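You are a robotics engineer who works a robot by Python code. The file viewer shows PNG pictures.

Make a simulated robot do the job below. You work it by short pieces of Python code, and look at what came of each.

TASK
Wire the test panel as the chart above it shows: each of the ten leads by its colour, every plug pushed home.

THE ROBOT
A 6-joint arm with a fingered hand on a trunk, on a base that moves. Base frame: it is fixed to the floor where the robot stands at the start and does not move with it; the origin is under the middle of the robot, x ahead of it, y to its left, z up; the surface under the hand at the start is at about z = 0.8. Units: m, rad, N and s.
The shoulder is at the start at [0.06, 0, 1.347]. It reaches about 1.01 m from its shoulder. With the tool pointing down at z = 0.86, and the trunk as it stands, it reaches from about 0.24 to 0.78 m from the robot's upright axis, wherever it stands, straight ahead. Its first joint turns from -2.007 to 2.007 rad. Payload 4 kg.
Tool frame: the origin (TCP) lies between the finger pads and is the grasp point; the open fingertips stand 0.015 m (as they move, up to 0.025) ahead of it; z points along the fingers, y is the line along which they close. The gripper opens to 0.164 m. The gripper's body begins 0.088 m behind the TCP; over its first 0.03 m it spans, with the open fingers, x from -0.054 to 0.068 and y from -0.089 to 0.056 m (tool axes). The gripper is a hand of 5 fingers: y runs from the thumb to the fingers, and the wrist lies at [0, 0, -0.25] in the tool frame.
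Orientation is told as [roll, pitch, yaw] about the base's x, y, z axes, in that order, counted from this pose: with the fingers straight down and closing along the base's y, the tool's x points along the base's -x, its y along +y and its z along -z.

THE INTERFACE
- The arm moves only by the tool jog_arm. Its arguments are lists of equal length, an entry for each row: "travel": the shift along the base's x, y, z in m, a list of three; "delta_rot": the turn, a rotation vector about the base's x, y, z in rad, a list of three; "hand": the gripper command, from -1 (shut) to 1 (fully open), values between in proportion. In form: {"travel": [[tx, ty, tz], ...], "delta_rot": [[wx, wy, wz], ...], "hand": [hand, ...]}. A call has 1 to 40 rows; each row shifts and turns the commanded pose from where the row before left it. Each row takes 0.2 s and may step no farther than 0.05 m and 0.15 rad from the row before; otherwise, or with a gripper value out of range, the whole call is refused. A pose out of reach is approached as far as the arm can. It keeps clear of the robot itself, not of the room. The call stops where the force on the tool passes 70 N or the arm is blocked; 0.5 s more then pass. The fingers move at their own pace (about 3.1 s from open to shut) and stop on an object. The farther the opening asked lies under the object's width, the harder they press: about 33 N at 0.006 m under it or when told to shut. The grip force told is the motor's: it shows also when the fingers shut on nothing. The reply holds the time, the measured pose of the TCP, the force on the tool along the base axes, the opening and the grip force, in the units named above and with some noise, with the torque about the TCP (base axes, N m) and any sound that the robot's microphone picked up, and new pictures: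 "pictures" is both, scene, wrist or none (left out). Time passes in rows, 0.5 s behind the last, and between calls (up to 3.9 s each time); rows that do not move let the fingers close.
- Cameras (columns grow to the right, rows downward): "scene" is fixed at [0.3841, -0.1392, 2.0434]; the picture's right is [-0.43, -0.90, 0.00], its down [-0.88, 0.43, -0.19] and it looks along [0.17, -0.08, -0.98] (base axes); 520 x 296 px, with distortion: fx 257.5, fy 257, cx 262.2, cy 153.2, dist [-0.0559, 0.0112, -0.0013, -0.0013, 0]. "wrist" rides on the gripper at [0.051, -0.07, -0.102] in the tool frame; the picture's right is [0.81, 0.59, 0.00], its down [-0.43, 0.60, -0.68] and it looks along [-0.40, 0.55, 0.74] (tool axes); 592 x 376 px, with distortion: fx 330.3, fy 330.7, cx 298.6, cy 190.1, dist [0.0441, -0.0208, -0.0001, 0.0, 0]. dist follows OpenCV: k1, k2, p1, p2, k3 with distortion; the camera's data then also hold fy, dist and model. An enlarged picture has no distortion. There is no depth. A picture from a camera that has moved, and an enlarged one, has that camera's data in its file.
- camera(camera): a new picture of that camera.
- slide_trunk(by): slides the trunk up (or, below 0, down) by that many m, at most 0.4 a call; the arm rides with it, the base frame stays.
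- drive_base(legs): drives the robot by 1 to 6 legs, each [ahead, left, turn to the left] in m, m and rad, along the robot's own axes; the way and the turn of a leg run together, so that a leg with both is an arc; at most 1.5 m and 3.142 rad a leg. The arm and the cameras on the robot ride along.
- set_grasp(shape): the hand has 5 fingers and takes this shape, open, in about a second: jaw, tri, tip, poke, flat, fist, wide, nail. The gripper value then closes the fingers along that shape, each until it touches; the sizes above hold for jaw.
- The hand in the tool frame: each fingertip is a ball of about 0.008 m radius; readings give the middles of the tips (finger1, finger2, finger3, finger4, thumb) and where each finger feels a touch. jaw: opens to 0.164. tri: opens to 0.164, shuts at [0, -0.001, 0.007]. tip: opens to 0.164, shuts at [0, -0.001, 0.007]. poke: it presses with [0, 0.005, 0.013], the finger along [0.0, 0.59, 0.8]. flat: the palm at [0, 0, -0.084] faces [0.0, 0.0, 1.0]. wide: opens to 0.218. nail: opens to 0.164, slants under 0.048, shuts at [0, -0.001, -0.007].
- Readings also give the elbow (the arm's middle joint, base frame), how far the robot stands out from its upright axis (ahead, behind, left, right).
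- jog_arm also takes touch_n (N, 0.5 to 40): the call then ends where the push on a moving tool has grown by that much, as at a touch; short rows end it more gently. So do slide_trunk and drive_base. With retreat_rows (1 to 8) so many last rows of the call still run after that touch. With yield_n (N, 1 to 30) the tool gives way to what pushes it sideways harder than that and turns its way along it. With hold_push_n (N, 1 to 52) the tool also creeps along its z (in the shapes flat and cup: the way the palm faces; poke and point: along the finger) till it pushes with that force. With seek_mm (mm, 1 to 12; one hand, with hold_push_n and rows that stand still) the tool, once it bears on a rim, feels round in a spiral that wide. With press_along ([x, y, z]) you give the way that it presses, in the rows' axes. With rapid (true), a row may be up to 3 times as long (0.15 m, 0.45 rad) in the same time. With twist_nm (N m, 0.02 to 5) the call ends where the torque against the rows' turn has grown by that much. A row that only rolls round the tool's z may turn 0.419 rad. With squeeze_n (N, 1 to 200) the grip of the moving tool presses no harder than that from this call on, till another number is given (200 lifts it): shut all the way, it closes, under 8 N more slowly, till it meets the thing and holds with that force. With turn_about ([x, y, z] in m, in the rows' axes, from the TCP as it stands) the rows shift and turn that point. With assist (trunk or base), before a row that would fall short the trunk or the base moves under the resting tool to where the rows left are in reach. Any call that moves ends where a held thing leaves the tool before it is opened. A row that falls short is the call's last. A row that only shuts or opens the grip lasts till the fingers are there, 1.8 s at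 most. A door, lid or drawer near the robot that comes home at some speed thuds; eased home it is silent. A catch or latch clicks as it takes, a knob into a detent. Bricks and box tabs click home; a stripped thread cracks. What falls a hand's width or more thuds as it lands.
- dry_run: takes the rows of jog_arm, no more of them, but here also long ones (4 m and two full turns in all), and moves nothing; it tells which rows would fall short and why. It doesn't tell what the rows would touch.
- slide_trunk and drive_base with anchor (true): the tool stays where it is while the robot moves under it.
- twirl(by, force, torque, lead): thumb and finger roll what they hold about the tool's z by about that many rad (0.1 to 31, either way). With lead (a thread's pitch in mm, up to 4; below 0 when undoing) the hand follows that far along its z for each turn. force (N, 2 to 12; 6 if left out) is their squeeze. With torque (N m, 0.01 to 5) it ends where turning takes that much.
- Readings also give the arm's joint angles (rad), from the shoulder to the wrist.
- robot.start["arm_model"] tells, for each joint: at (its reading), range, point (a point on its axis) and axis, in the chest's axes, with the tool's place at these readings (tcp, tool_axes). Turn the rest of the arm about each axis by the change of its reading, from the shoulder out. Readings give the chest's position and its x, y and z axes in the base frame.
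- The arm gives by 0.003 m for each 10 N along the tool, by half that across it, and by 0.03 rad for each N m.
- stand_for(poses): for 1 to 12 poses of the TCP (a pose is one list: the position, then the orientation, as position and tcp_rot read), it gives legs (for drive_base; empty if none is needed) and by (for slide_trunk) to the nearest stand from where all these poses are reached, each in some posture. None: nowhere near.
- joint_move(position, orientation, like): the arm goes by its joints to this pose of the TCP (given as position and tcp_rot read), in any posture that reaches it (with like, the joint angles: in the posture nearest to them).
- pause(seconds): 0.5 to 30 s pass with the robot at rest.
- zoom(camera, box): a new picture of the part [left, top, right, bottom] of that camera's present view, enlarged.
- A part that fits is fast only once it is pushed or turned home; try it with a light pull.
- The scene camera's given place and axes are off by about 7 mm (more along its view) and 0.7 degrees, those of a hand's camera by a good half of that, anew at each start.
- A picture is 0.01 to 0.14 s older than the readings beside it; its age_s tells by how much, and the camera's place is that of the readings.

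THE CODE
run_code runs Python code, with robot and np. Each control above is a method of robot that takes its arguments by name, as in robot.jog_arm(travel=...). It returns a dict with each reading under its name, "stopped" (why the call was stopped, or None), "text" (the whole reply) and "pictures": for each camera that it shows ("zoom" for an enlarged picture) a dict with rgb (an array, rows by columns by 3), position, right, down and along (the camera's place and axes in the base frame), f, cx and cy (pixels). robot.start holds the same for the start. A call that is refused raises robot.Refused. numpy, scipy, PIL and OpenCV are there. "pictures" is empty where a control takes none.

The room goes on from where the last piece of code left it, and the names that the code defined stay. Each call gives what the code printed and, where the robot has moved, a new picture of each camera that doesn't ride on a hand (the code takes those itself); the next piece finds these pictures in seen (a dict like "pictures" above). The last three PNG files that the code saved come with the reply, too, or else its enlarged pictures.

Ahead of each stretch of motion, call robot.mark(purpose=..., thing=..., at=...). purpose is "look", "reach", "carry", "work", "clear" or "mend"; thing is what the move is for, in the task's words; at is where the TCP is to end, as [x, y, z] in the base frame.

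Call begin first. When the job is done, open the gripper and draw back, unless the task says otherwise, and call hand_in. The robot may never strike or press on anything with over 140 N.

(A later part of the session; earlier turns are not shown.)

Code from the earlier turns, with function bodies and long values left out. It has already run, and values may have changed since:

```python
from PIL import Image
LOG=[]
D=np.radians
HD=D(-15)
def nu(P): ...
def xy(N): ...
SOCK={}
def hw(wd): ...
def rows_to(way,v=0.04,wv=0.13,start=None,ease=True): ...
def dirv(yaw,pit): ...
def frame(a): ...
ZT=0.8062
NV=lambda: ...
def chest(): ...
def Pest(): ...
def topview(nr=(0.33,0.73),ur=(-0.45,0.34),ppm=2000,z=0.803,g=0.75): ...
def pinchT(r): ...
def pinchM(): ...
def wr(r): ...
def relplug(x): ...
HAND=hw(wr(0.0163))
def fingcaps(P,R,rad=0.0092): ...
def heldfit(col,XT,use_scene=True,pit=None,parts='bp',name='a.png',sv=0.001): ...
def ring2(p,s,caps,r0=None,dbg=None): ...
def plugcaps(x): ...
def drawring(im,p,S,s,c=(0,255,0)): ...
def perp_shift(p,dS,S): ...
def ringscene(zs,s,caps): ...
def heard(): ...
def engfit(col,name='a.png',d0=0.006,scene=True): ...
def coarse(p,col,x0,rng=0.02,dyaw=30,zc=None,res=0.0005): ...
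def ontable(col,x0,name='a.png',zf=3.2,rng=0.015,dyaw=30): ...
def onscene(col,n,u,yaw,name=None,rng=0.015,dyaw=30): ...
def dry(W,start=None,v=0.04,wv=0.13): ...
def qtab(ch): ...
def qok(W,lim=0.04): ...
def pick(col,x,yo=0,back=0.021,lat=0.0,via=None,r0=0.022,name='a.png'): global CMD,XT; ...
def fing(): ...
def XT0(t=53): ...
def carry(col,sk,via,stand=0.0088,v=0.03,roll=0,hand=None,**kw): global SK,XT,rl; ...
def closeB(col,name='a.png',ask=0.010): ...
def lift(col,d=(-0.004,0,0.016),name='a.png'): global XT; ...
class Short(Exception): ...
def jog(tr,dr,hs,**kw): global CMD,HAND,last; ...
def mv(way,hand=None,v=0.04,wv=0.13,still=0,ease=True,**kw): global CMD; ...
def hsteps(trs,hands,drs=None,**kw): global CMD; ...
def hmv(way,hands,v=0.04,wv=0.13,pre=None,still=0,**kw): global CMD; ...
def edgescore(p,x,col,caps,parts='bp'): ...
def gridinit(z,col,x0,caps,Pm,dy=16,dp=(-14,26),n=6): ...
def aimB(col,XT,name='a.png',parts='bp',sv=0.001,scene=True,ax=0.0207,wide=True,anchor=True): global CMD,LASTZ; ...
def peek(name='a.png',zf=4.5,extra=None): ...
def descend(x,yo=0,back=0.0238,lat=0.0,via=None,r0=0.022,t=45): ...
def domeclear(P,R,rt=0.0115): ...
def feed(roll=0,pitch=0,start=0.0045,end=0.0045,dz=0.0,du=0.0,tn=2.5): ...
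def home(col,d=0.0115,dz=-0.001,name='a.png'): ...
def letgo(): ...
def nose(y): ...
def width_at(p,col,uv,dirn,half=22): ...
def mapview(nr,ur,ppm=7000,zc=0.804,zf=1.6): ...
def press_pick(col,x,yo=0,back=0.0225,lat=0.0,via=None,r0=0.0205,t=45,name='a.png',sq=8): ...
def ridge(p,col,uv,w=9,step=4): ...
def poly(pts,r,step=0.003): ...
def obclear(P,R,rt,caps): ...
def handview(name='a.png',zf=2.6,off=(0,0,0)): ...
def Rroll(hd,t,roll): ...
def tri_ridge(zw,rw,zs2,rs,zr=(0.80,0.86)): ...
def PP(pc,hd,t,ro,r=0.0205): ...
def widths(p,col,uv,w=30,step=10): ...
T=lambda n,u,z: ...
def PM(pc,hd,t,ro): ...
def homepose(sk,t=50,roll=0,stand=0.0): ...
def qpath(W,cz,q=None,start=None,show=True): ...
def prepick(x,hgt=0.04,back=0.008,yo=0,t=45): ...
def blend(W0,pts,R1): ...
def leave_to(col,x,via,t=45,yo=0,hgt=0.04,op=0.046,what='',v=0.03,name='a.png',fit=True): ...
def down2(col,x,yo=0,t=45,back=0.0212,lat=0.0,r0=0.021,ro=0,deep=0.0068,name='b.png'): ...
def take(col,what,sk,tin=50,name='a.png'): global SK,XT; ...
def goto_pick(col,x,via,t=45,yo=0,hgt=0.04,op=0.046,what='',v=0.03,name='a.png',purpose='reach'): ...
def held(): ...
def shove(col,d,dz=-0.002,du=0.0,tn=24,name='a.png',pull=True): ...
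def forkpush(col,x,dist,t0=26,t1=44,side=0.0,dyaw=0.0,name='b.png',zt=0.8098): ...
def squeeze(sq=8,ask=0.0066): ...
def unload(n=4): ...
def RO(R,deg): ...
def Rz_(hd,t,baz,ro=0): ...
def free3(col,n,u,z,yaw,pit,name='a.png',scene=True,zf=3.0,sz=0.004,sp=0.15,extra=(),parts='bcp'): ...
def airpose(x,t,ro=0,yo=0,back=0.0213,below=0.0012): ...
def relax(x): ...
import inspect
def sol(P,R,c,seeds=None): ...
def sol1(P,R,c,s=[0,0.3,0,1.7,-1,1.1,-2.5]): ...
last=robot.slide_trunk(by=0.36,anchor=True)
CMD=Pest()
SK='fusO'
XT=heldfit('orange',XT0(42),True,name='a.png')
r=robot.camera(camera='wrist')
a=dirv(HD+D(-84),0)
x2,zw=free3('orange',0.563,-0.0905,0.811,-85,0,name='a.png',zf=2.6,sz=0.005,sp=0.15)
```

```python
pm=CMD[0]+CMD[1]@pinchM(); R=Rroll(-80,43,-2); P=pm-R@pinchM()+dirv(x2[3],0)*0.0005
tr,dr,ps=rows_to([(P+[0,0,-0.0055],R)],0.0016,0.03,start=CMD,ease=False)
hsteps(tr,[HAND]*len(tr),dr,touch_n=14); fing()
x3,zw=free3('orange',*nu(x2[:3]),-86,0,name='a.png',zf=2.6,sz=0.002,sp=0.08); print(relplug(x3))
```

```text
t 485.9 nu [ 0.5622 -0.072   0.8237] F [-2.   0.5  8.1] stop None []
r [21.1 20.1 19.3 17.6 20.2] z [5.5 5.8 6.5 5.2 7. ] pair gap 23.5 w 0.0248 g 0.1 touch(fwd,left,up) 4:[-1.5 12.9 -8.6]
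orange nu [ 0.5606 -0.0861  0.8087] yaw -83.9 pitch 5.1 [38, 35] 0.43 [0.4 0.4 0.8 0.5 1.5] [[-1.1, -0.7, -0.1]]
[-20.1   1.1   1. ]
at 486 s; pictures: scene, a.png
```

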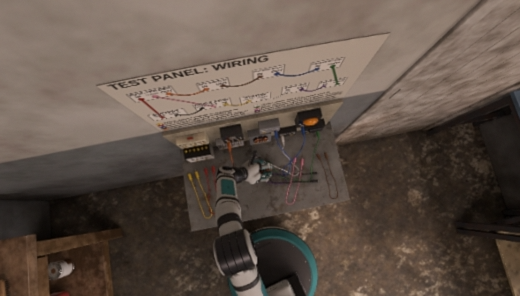

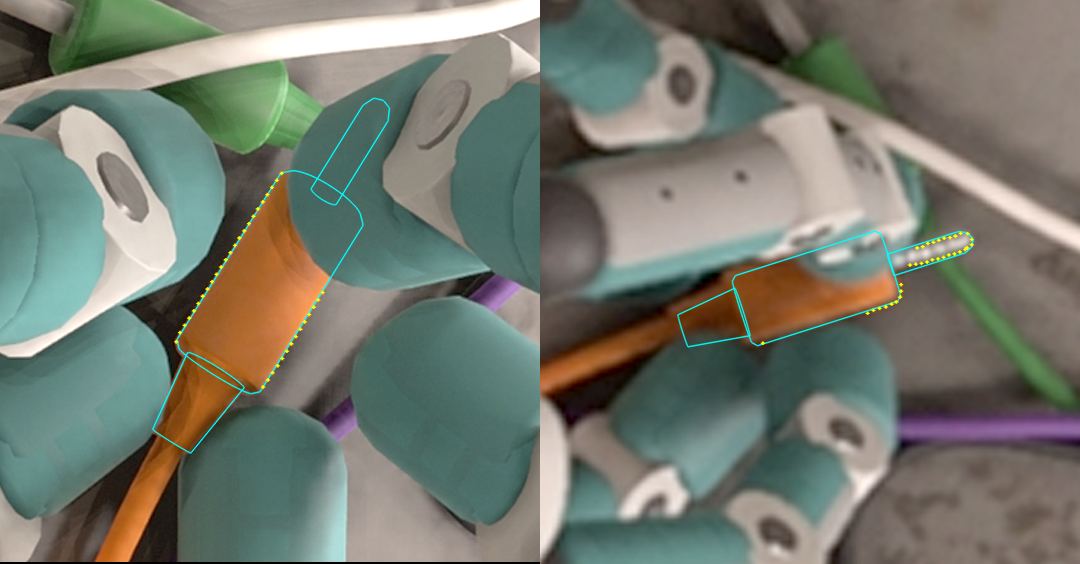

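```python
ok=squeeze()
if ok and last['width']>0.0108:
    robot.mark(purpose='carry',thing='orange plug to fuse box OUT',at=(SOCK[SK]-NV()*0.05).tolist())
    unload(); XT=heldfit('orange',XT0(45),True,name='a.png'); print('in-hand pitch',round(np.degrees(np.arcsin(XT[5])),1))
else: handview('a.png')
```

```text
t 487.0 nu [ 0.5619 -0.0726  0.8185] F [-0.4  2.   4.4] stop None []
r [10.8 11.7 11.8 11.5 10.3] z [5.3 5.2 5.4 4.4 5.5] pair gap 17.1 w 0.0108 g 6.6 touch(fwd,left,up) 3:[ 2.4 -5.8 -1. ]
NO HOLD
at 487 s; pictures: scene, a.png
```

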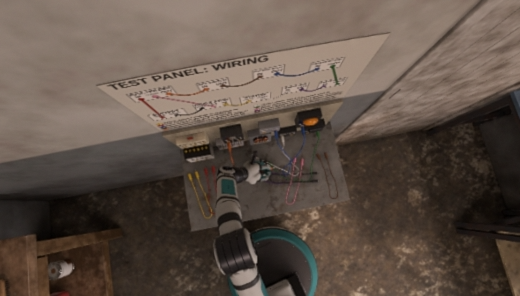

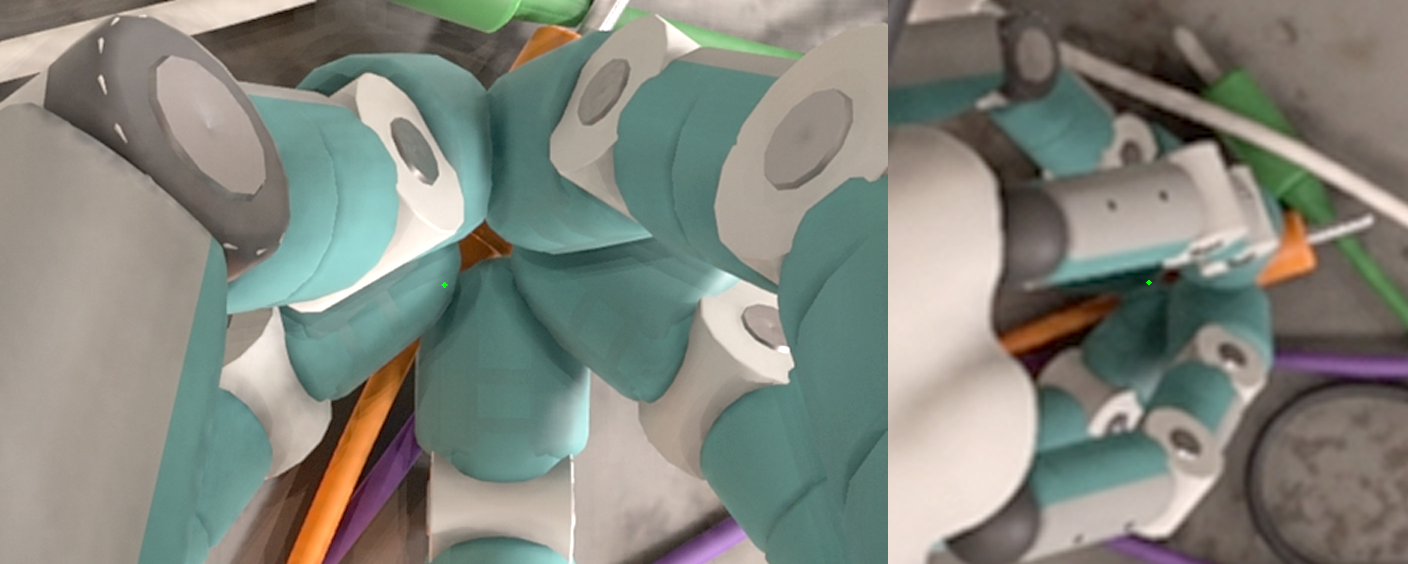

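```python
x4,zw=free3('orange',*nu(x3[:3]),-84,0,name='a.png',zf=3.0,sz=0.002,sp=0.1); print(relplug(x4))
def tipsrel(x):
    a=dirv(*x[3:5]); e1,e2=frame(a); Pe,Re=Pest()
    for i,t in enumerate(last['fingertips']):
        d=Pe+Re@np.array(t)-x[:3]; print(i+1,np.round(np.array([d@a,d@e1,d@e2])*1000,1),'z',round((Pe+Re@np.array(t))[2]*1000,1))
tipsrel(x4)
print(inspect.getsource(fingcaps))
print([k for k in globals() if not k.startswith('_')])
```

```text
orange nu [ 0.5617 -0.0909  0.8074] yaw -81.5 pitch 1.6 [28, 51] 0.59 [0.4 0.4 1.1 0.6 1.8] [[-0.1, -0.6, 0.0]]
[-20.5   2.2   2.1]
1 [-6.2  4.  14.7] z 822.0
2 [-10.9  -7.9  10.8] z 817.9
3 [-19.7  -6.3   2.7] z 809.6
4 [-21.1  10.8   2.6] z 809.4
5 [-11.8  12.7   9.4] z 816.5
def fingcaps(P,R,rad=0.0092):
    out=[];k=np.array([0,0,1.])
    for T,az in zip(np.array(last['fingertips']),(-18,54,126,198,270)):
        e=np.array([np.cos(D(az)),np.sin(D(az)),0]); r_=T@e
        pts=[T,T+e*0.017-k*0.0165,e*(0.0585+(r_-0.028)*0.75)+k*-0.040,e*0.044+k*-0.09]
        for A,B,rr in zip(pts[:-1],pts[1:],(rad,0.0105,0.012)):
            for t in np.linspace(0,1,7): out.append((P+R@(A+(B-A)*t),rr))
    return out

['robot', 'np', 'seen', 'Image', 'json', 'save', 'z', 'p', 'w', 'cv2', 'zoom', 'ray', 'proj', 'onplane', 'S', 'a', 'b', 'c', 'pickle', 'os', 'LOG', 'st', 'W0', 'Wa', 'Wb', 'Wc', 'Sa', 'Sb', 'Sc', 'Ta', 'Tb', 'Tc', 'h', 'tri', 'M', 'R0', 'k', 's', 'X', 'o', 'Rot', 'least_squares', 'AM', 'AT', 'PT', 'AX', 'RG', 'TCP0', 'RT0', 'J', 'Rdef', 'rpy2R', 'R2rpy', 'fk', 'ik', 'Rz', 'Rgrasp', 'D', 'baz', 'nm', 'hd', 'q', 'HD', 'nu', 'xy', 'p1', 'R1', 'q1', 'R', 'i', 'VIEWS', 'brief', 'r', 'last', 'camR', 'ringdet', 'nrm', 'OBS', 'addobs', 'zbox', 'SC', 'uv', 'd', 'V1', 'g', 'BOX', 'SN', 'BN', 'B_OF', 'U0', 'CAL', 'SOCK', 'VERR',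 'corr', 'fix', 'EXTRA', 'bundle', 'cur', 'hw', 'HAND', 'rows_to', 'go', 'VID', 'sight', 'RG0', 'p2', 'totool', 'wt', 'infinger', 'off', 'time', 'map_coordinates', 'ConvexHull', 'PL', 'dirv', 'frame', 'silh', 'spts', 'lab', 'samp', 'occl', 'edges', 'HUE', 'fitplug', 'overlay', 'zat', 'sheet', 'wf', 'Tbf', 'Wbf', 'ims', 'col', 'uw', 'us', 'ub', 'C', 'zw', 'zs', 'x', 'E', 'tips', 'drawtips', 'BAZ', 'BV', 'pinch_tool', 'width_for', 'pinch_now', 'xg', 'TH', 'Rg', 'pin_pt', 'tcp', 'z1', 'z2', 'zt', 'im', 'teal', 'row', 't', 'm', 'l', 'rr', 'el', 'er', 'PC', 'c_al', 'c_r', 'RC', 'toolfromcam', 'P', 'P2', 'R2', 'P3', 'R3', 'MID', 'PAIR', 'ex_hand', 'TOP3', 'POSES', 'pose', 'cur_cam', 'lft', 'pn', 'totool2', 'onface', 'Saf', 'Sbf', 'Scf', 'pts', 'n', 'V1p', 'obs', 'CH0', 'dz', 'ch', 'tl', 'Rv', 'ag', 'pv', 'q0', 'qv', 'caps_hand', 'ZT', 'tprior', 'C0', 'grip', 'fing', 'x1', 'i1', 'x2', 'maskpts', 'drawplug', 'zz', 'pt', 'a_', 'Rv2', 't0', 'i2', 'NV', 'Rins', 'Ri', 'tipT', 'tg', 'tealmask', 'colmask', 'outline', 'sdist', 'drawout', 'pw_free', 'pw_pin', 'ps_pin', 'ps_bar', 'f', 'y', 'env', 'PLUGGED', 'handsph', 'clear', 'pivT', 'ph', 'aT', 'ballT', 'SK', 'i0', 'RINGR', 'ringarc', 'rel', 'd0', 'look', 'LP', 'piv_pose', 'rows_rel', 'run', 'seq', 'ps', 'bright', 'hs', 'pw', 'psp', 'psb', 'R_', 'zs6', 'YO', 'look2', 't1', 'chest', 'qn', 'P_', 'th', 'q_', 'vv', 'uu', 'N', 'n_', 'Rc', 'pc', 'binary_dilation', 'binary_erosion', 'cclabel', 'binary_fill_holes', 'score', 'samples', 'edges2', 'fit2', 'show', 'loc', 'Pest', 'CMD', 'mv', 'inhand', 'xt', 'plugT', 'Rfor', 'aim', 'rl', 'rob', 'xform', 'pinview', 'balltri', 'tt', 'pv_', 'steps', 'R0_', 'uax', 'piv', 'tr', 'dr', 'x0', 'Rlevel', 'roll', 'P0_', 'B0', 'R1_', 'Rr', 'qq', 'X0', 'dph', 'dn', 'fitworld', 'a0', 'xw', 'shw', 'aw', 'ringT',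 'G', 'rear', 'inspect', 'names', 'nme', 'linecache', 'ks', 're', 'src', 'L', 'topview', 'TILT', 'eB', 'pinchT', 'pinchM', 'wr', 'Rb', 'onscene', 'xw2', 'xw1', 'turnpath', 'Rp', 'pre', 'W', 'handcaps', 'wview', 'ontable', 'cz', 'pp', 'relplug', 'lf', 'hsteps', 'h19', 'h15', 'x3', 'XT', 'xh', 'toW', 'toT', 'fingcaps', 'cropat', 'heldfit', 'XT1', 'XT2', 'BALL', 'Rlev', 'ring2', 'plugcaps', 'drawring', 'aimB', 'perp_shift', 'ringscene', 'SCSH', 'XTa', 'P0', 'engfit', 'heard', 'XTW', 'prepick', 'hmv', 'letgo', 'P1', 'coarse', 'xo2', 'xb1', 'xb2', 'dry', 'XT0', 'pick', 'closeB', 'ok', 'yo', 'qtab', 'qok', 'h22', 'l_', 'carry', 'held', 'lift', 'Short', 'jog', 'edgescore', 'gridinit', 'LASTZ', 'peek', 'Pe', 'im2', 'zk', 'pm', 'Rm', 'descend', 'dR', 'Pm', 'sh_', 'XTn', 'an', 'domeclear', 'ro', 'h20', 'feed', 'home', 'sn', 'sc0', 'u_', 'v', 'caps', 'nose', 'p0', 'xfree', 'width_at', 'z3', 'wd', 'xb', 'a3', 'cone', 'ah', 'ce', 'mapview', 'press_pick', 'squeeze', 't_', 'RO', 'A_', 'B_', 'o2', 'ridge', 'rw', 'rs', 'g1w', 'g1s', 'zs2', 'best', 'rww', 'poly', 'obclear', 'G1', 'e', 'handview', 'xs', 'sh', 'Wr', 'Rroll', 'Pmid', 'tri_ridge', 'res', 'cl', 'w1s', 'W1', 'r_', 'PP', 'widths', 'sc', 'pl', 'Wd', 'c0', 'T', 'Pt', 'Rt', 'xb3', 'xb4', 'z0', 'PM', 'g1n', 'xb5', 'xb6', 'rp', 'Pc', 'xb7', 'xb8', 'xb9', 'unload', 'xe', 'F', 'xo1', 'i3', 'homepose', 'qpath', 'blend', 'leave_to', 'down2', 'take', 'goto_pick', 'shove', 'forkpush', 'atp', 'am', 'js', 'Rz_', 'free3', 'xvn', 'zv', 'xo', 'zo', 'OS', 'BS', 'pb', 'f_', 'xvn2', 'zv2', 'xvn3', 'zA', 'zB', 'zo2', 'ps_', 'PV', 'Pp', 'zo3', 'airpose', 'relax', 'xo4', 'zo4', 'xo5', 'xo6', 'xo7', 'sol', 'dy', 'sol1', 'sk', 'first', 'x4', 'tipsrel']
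at 487 s; pictures: a.png
```

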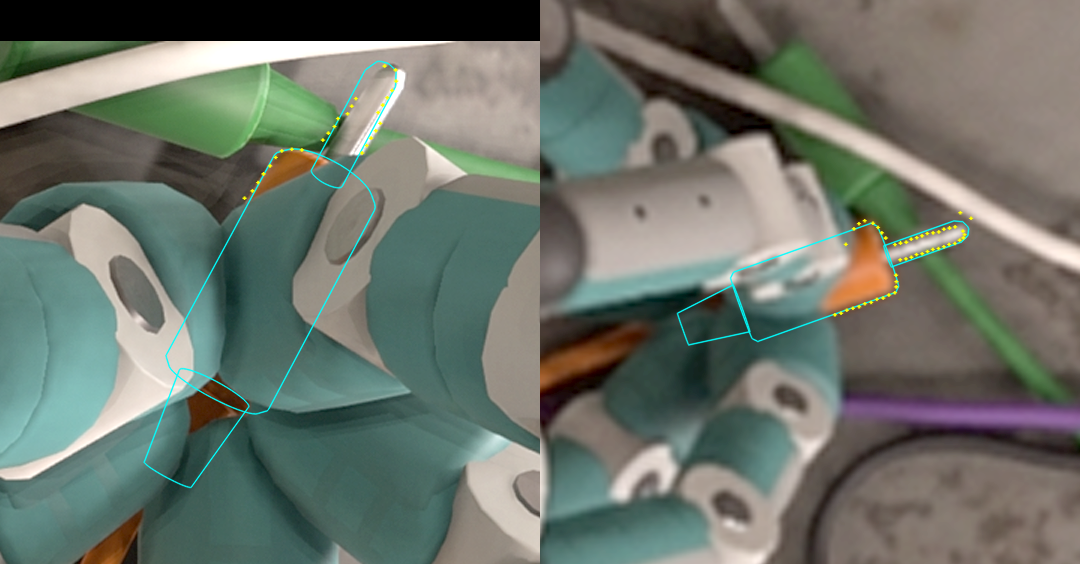

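```python
last=robot.pause(seconds=0.5); fing(); print(last['contact_force'],last.get('mean force')); tipsrel(x4)
print(type(LOG), len(LOG) if hasattr(LOG,'__len__') else '')
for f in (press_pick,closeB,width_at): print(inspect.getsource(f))
```

```text
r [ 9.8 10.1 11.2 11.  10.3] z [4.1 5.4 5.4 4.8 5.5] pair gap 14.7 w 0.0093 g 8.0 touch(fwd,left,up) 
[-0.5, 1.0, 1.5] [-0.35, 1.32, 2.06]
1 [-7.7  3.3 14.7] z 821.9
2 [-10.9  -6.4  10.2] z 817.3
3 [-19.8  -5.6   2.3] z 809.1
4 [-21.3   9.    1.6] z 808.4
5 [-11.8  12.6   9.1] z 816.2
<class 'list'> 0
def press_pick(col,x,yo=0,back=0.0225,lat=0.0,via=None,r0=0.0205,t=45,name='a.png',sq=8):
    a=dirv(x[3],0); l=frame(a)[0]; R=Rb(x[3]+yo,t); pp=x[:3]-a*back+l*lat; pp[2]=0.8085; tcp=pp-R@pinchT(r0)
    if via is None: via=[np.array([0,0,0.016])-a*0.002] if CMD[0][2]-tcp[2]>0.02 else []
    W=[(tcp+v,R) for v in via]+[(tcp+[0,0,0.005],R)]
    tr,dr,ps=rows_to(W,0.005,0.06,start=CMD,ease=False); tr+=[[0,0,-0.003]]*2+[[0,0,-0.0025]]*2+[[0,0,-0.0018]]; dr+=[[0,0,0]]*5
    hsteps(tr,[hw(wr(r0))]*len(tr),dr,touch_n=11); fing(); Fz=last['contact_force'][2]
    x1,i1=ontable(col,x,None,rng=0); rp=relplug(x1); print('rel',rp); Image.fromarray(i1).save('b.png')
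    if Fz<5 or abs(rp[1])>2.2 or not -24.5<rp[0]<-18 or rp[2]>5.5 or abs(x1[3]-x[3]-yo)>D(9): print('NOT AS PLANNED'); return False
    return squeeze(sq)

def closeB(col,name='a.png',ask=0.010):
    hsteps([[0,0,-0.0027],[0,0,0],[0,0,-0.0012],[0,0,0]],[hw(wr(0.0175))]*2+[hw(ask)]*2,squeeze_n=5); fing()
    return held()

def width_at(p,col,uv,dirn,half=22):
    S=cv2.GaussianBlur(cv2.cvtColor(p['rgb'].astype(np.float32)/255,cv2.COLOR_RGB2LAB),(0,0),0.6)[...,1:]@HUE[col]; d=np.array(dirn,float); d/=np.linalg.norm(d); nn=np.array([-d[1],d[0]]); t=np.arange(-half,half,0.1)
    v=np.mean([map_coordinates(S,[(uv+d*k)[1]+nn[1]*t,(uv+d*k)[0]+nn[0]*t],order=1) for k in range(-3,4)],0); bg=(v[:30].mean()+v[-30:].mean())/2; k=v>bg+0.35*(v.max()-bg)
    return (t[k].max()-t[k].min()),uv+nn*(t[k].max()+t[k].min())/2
at 488 s; pictures: scene
```

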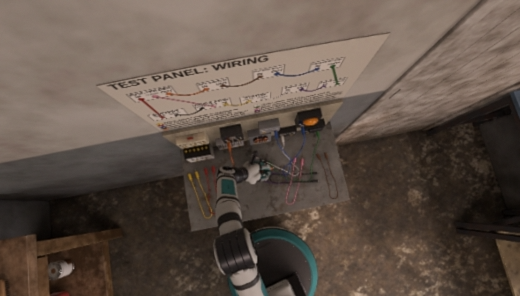

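```python
a=dirv(HD+D(-83),0)
R=Rroll(-83,44,1.5); pp=x4[:3]-a*0.021; pp[2]=0.8095; P=pp-R@pinchT(0.021)
robot.mark(purpose='mend',thing='orange plug, new grip',at=P.tolist())
hmv([(P,R)],[hw(wr(0.017)),hw(wr(0.021))],v=0.003,wv=0.04,touch_n=8); fing()
x5,zw=free3('orange',*nu(x4[:3]),-83,0,name='a.png',zf=2.6,sz=0.002,sp=0.1); print(relplug(x5)); tipsrel(x5)
```

```text
t 489.0 nu [ 0.5603 -0.0785  0.8267] err [ 0.7 -1.1  0.3] F [1.6 0.7 3.6] stop None [] q [0.108, 0.979, 0.0, 1.632, -1.098, 0.897, -1.916]
r [21.  20.7 21.7 22.9 20.9] z [6.3 6.2 6.6 7.2 7.3] pair gap 26.0 w 0.0257 g 0.0 touch(fwd,left,up) 4:[ -3.3  12.6 -10.4]
orange nu [ 0.562  -0.0898  0.8093] yaw -85.5 pitch 2.6 [61, 31] 0.31 [0.3 0.2 0.7 0.4 1.3] [[-1.3, -0.1, -0.1]]
[-20.2  -0.9  -0.4]
1 [ 9.4 -0.6 27.1] z 836.8
2 [ -0.7 -20.1  17. ] z 826.2
3 [-18.7 -13.5   0.9] z 809.4
4 [-20.4  12.4   0.4] z 808.8
5 [-2.  19.6 17. ] z 826.2
at 489 s; pictures: scene, a.png
```

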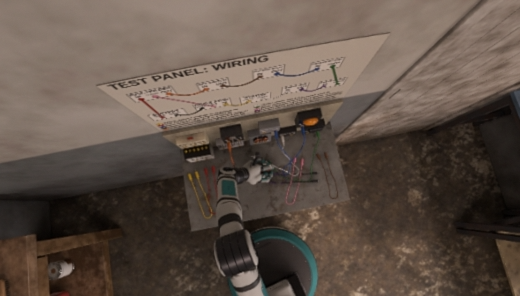

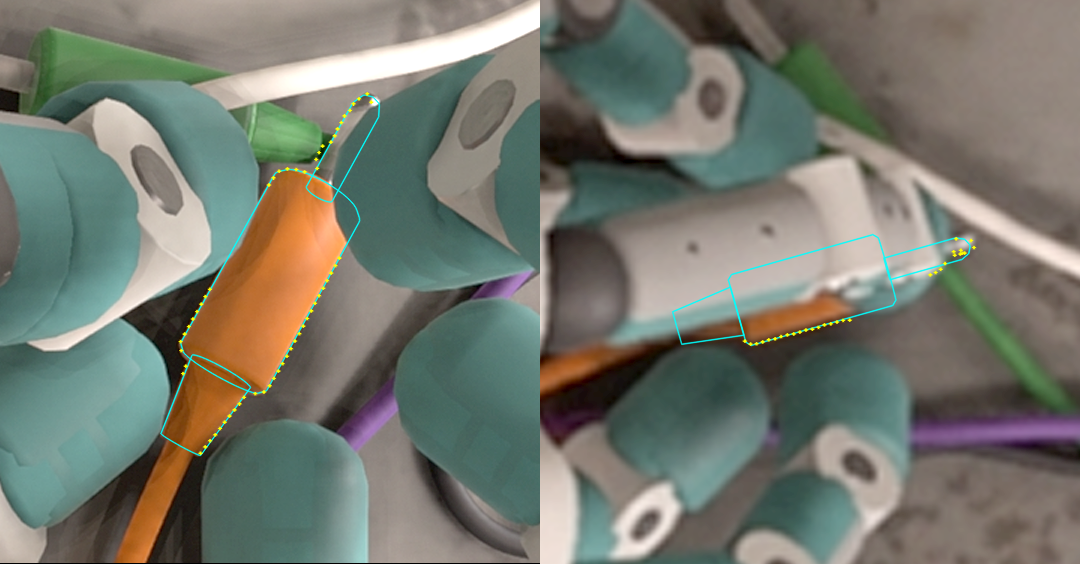

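```python
a=dirv(x5[3],0); l=frame(a)[0]
hsteps([np.array([0,0,-0.0022])-a*0.0004+l*0.0003,np.array([0,0,-0.0018])-a*0.0004+l*0.0003,[0,0,-0.0012]],[HAND]*3,touch_n=14); fing()
x6,zw=free3('orange',*nu(x5[:3]),-85,2,name='a.png',zf=2.6,sz=0.002,sp=0.1); print(relplug(x6)); tipsrel(x6); print(last['ft_torque'])
```

```text
t 490.1 nu [ 0.5609 -0.0755  0.823 ] F [-1.   2.4  8.3] stop None []
r [21.  20.7 20.3 20.2 20.9] z [6.3 6.2 5.5 5.6 7.3] pair gap 26.7 w 0.0252 g 0.0 touch(fwd,left,up) 3:[  0.2 -12.8  -9.2] 4:[-2.4 12.5 -9.5]
orange nu [ 0.5623 -0.0896  0.809 ] yaw -84.9 pitch 4.5 [57, 37] 0.32 [0.3 0.2 0.7 0.3 1.1] [[-1.4, 0.3, -0.2]]
[-21.2  -0.6  -0.5]
1 [ 7.2 -0.1 23.6] z 833.0
2 [ -3.4 -19.5  13.9] z 822.5
3 [-20.5 -13.9   1.1] z 808.4
4 [-21.9  12.7   1.2] z 808.4
5 [-4.3 20.2 13.9] z 822.4
[0.15, 0.12, -0.05]
at 490 s; pictures: scene, a.png
```

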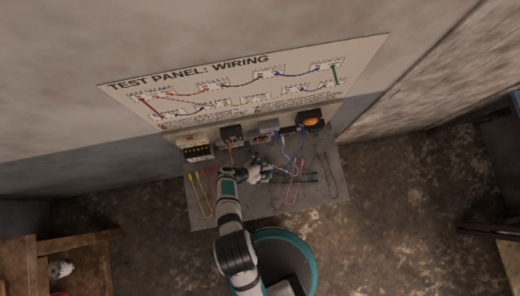

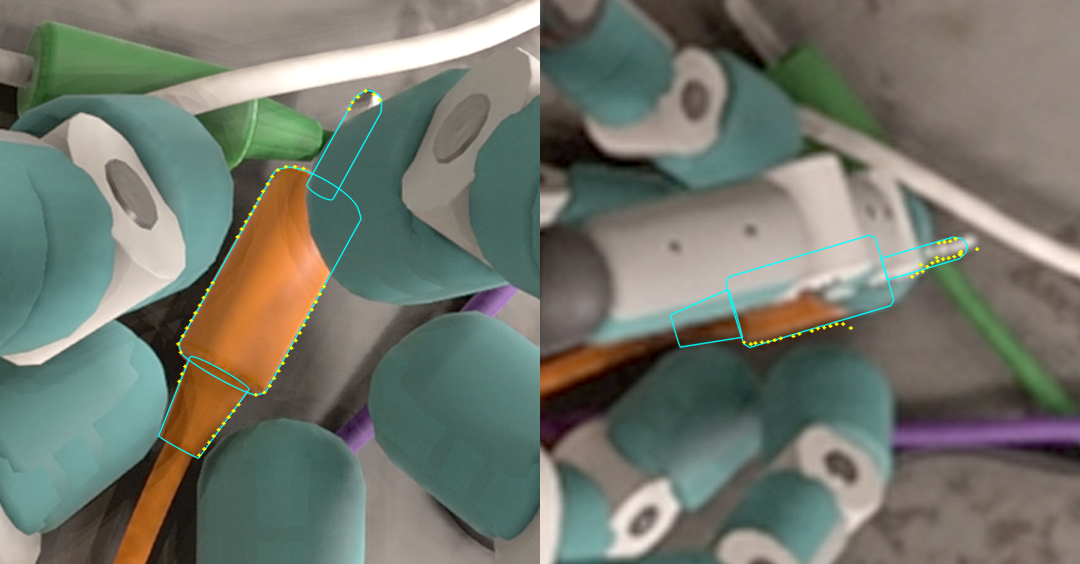

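```python
hsteps([[0,0,-0.003],[0,0,-0.0005],[0,0,0]],[hw(0.0066)]*3,squeeze_n=8); fing(); ok=held()
if ok and last['width']>0.011:
    robot.mark(purpose='carry',thing='orange plug to fuse box OUT',at=(SOCK[SK]-NV()*0.05).tolist())
    unload(); XT=heldfit('orange',XT0(45),True,name='a.png'); print('in-hand pitch',round(np.degrees(np.arcsin(XT[5])),1))
else: handview('a.png')
```

```text
t 491.2 nu [ 0.5601 -0.077   0.8178] F [-0.9  1.9  2.5] stop None []
r [10.5 10.9 11.3 11.3 11.3] z [4.9 5.6 4.9 4.8 6.7] pair gap 16.7 w 0.0108 g 8.3 touch(fwd,left,up) 4:[ 1.8  6.1 -0.5]
NO HOLD
at 491 s; pictures: scene, a.png
```

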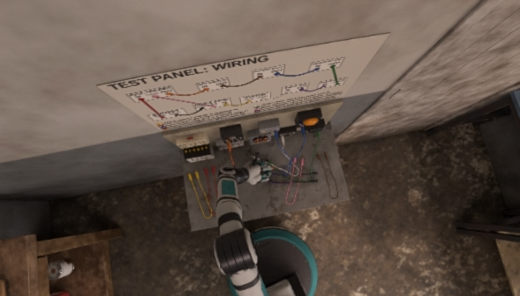

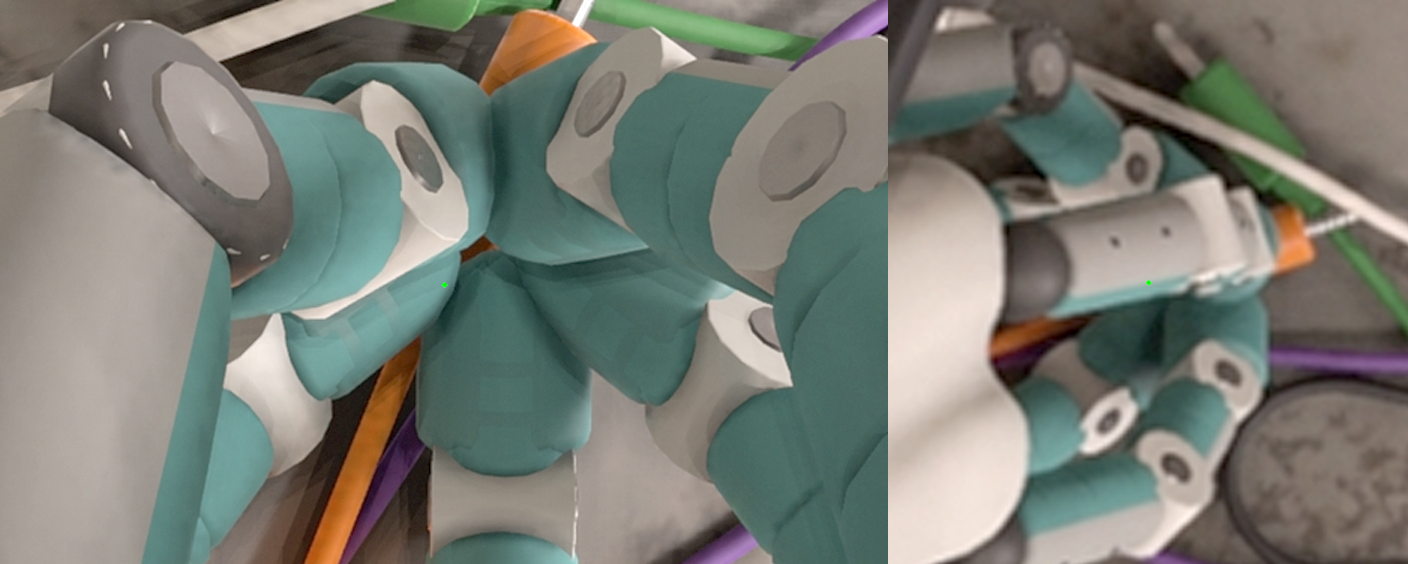

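```python
last=robot.pause(seconds=0.5); fing(); print(last['contact_force'],last.get('mean force'))
x7,zw=free3('orange',*nu(x6[:3]+dirv(x6[3],0)*0.004),-83,5,name='a.png',zf=3.0,sz=0.003,sp=0.15); print(relplug(x7)); tipsrel(x7)
```

```text
r [11.1 12.8 11.8 12.1 11.6] z [5.5 7.1 4.8 6.9 7.4] pair gap 17.1 w 0.0084 g 7.4 touch(fwd,left,up) 3:[ 3.5 -4.9 -0.4] 4:[ 1.9  6.8 -2.1]
[0.4, 1.1, 5.1] [-0.18, 1.75, 3.53]
orange nu [ 0.5618 -0.096   0.8058] yaw -78.2 pitch 11.8 [34, 48] 0.5 [0.4 0.4 1.2 0.7 2. ] [[-0.2, -0.5, 0.0]]
[-20.9   2.    2. ]
1 [-4.4  1.1 17.9] z 822.4
2 [-9.6 -9.7 13.1] z 816.7
3 [-21.1  -5.8   8.4] z 809.7
4 [-20.   11.    5.9] z 807.5
5 [-8.9 13.3 12.2] z 815.9
at 492 s; pictures: scene, a.png
```

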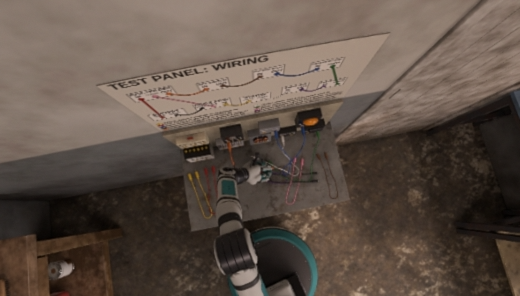

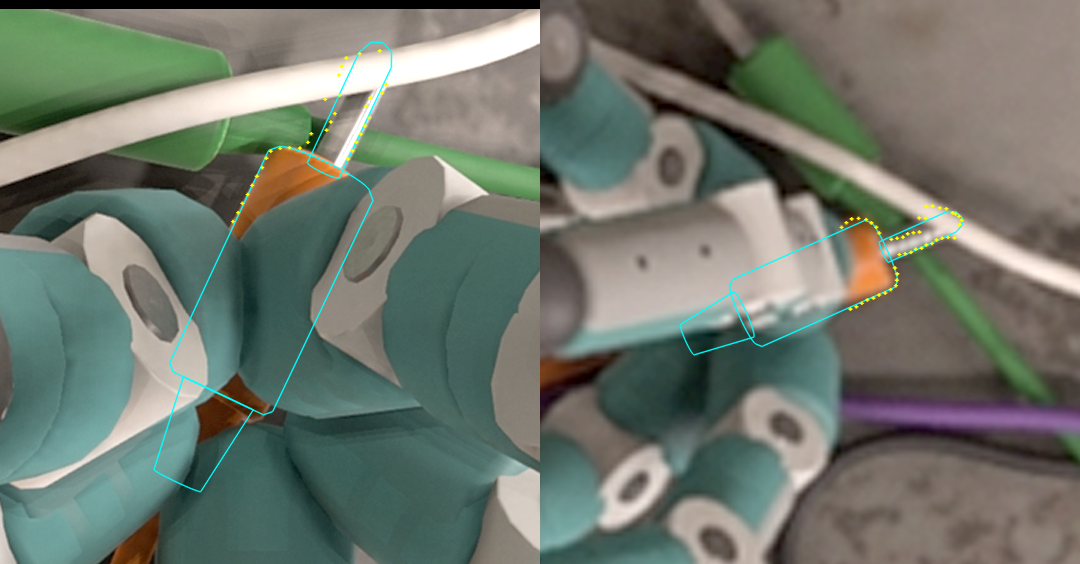

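```python
a=dirv(HD+D(-82),0)
robot.mark(purpose='carry',thing='orange plug to fuse box OUT',at=(SOCK[SK]-NV()*0.05).tolist())
hsteps([[0,0,0.0013],[0,0,0.0015]-a*0.002,[0,0,0.002]-a*0.004,[0,0,0.004]-a*0.004,[0,0,0.006]-a*0.002,[0,0,0.004]],[HAND]*6,squeeze_n=8); fing(); held()
XT=heldfit('orange',XT0(45),True,name='a.png'); print('in-hand pitch',round(np.degrees(np.arcsin(XT[5])),1))
```

```text
t 493.6 nu [ 0.5589 -0.0661  0.8367] F [0.4 0.1 0.1] stop None []
r [11.9 11.5 13.  11.6 11.6] z [6.7 7.5 6.6 7.  7.4] pair gap 15.6 w 0.0073 g 0.1 touch(fwd,left,up) 3:[ 3.5 -3.1 -5.9] 4:[ 5.   4.4 -4.3]
held: yaw -79.0 pitch 6.8 pinch [-19.8   0.6   0.1] [12, 30] 0.61 [0.4 0.5 0.7 0.7 1.9] [-0.3 -1.5  0.1]
in-hand pitch 37.3
at 494 s; pictures: scene, a.png
```

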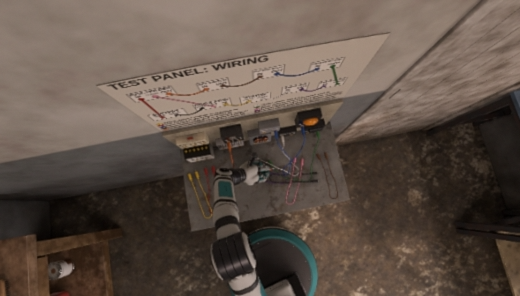

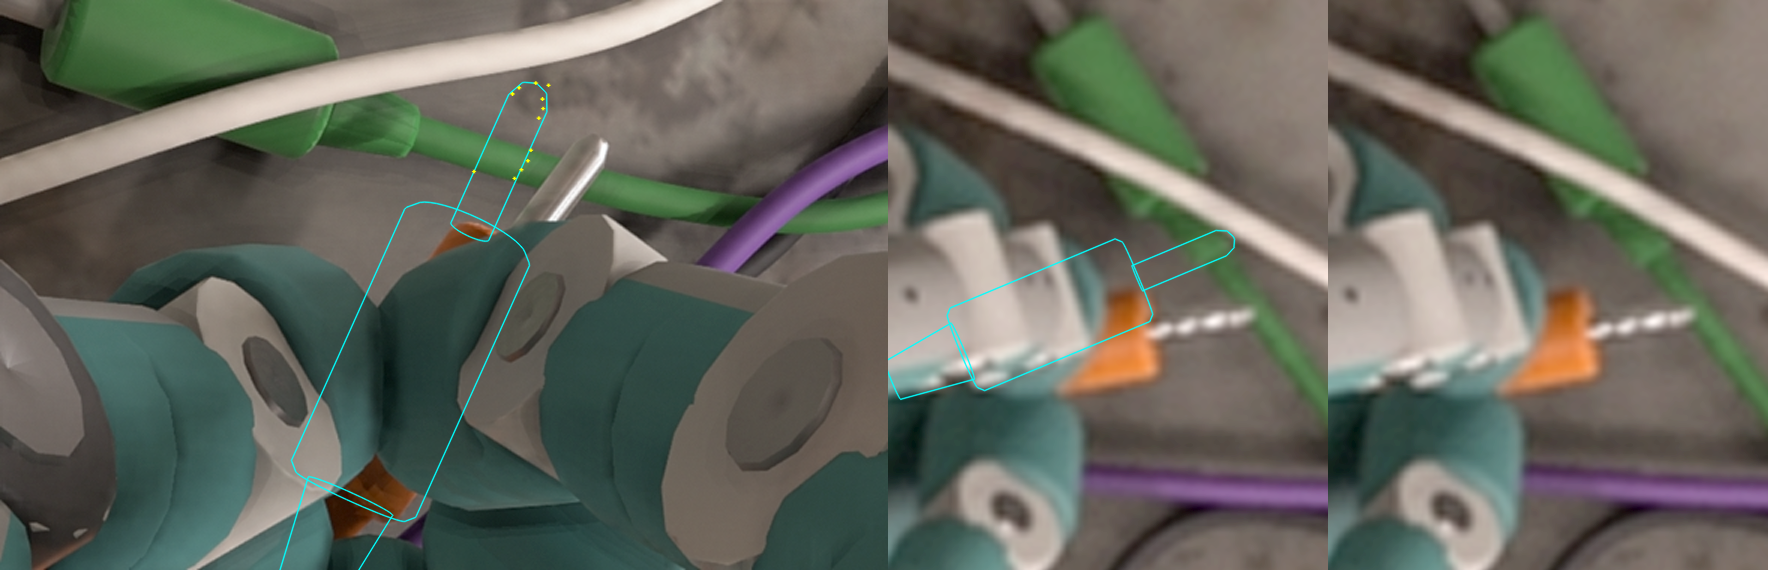

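```python
x8,zw=free3('orange',0.557,-0.082,0.810,-88,0,name='a.png',zf=2.4,sz=0.006,sp=0.15); print(relplug(x8))
Image.fromarray(topview((0.42,0.68),(-0.2,0.2),3000)).save('t.png')
for baz in (234,306,18):
  for t in (15,25,35):
    for hd in (-70,-85,-100):
        R=Rz_(hd,t,baz); P=xy([0.557,-0.08,0.82]); print(baz,t,hd,sol1(P,R,chest(),list(last['joint angles'][:6])+[-1.92-D(baz-162)+(2*np.pi if baz==306 else 0)])[0])
```

```text
orange nu [ 0.5581 -0.0863  0.809 ] yaw -86.4 pitch -5.8 [11, 51] 0.49 [0.5 0.5 1.2 0.5 1.7] [[-0.1, 0.1, -0.0]]
[-22.2   1.8  16.1]
234 15 -70 [0.31, 0.85, 0.0, 1.7, -0.48, 0.54, -4.09]
234 15 -85 [0.31, 0.88, 0.0, 1.63, -0.44, 0.64, -3.87]
234 15 -100 [0.31, 0.91, 0.0, 1.56, -0.39, 0.73, -3.66]
234 25 -70 [0.24, 0.86, 0.0, 1.74, -0.85, 0.56, -3.69]
234 25 -85 [0.23, 0.91, 0.0, 1.64, -0.71, 0.7, -3.58]
234 25 -100 [0.24, 0.96, 0.0, 1.53, -0.59, 0.84, -3.45]
234 35 -70 [0.18, 0.89, 0.0, 1.76, -1.15, 0.65, -3.36]
234 35 -85 [0.17, 0.95, 0.0, 1.62, -0.92, 0.81, -3.35]
234 35 -100 [0.17, 1.02, 0.0, 1.47, -0.74, 0.97, -3.31]
306 15 -70 [0.31, 0.85, 0.0, 1.7, -0.48, 0.54, 0.94]
306 15 -85 [0.31, 0.88, 0.0, 1.63, -0.44, 0.64, 1.16]
306 15 -100 [0.31, 0.91, 0.0, 1.56, -0.39, 0.74, 1.37]
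306 25 -70 [0.24, 0.86, 0.0, 1.74, -0.85, 0.56, 1.34]
306 25 -85 [0.23, 0.91, 0.0, 1.64, -0.71, 0.7, 1.45]
306 25 -100 [0.24, 0.96, 0.0, 1.52, -0.59, 0.84, 1.57]
306 35 -70 [0.18, 0.89, 0.0, 1.76, -1.15, 0.65, 1.67]
306 35 -85 [0.17, 0.95, 0.0, 1.62, -0.92, 0.81, 1.67]
306 35 -100 [0.17, 1.02, 0.0, 1.47, -0.74, 0.97, 1.72]
18 15 -70 [0.31, 0.85, 0.0, 1.7, -0.48, 0.54, -0.32]
18 15 -85 [0.31, 0.88, 0.0, 1.63, -0.44, 0.64, -0.1]
18 15 -100 [0.31, 0.91, 0.0, 1.56, -0.39, 0.73, 0.11]
18 25 -70 [0.24, 0.86, 0.0, 1.74, -0.85, 0.56, 0.08]
18 25 -85 [0.23, 0.91, 0.0, 1.64, -0.71, 0.7, 0.19]
18 25 -100 [0.24, 0.96, 0.0, 1.53, -0.59, 0.84, 0.32]
18 35 -70 [0.18, 0.89, 0.0, 1.76, -1.15, 0.65, 0.41]
18 35 -85 [0.17, 0.95, 0.0, 1.62, -0.92, 0.81, 0.42]
18 35 -100 [0.17, 1.02, 0.0, 1.47, -0.74, 0.97, 0.46]
at 494 s; pictures: a.png, t.png
```

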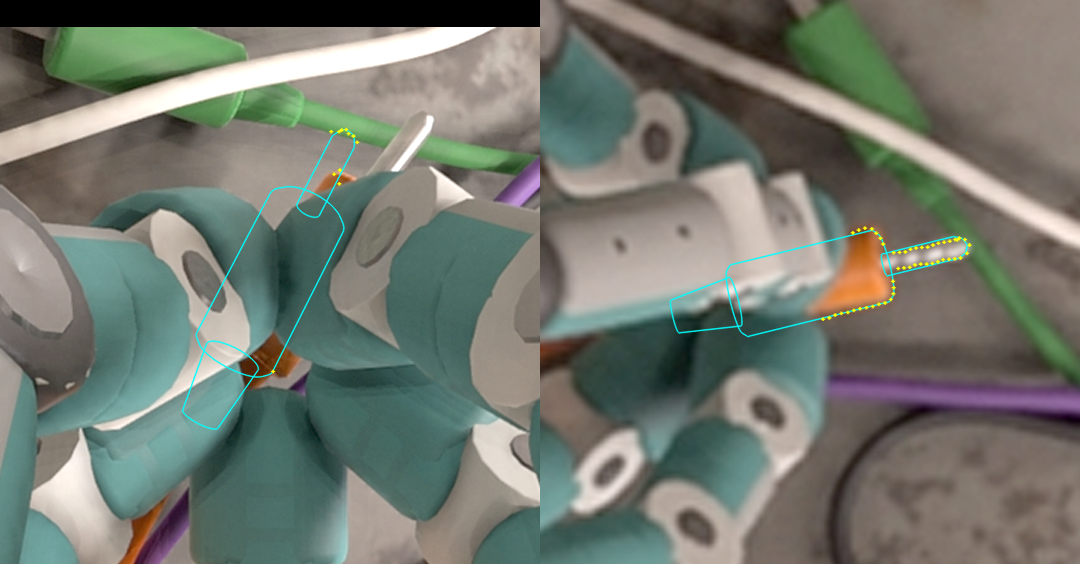

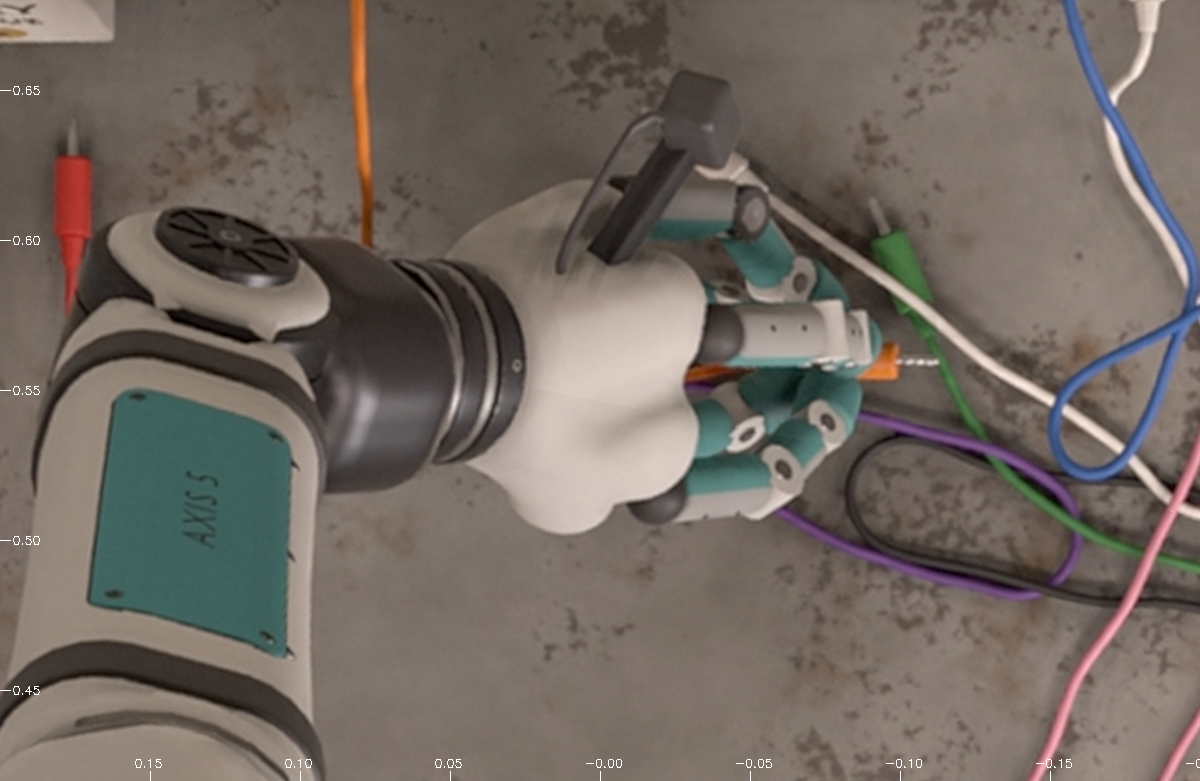

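```python
x8,zw=free3('orange',0.557,-0.0855,0.820,-88,0,name='b.png',zf=2.4,sz=0.006,sp=0.15,parts='bp'); print(relplug(x8))
sh=xy([0.008,0.004,0]); a=dirv(HD+D(-86),0)
P1=CMD[0]+sh+[0,0,-0.011]
xn=np.r_[x8[:3]+sh,HD+D(-86),0]; xn[2]=ZT
R=Rroll(-86,31,0); pp=xn[:3]-a*0.008; pp[2]=0.8085+0.012; P2=pp-R@pinchT(0.029)
W=[(CMD[0]+sh*0.8+[0,0,-0.004],CMD[1]),(P1,CMD[1])]
tr,dr,ps=rows_to(W,0.006,0.07,start=CMD,ease=False); hs=[HAND]*len(tr)
tr+=[[0,0,0.001]];dr+=[[0,0,0]];hs+=[hw(wr(0.02))]
t2,d2,p2=rows_to([(P2,R)],0.006,0.07,start=(P1+[0,0,0.001],CMD[1])); tr+=t2; dr+=d2; hs+=[hw(wr(0.029))]*len(t2)
robot.mark(purpose='mend',thing='orange plug, grip on its barrel',at=P2.tolist())
hsteps(tr,hs,dr,touch_n=8); fing()
x9,zw=free3('orange',*nu(xn[:3]),-86,0,name='a.png',zf=2.4,sz=0.003,sp=0.1); print(relplug(x9))
Image.fromarray(mapview((0.51,0.62),(-0.125,-0.02),8000,0.803,1.4)).save('m.png')
```

```text
orange nu [ 0.5572 -0.0863  0.8222] yaw -87.3 pitch 0.7 [22, 51] 0.52 [0.5 0.5 1.4 0.6 2.2] [[-0.8, 0.6, -0.1]]
[-22.2   2.4   2.9]
t 496.4 nu [ 0.5661 -0.0902  0.8367] F [-0.2 -0.1 -0.8] stop None []
r [28.8 29.5 28.2 29.4 28.8] z [6.2 5.7 6.1 7.  6.1] pair gap 34.1 w 0.0429 g 0.1 touch(fwd,left,up) 
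orange nu [ 0.5668 -0.0795  0.808 ] yaw -79.8 pitch 2.8 [90, 44] 0.36 [0.3 0.1 0.8 0.4 1.3] [[-1.9, 0.0, -0.3]]
[-6.1 -0.6 11.2]
at 496 s; pictures: scene, b.png, a.png, m.png
```

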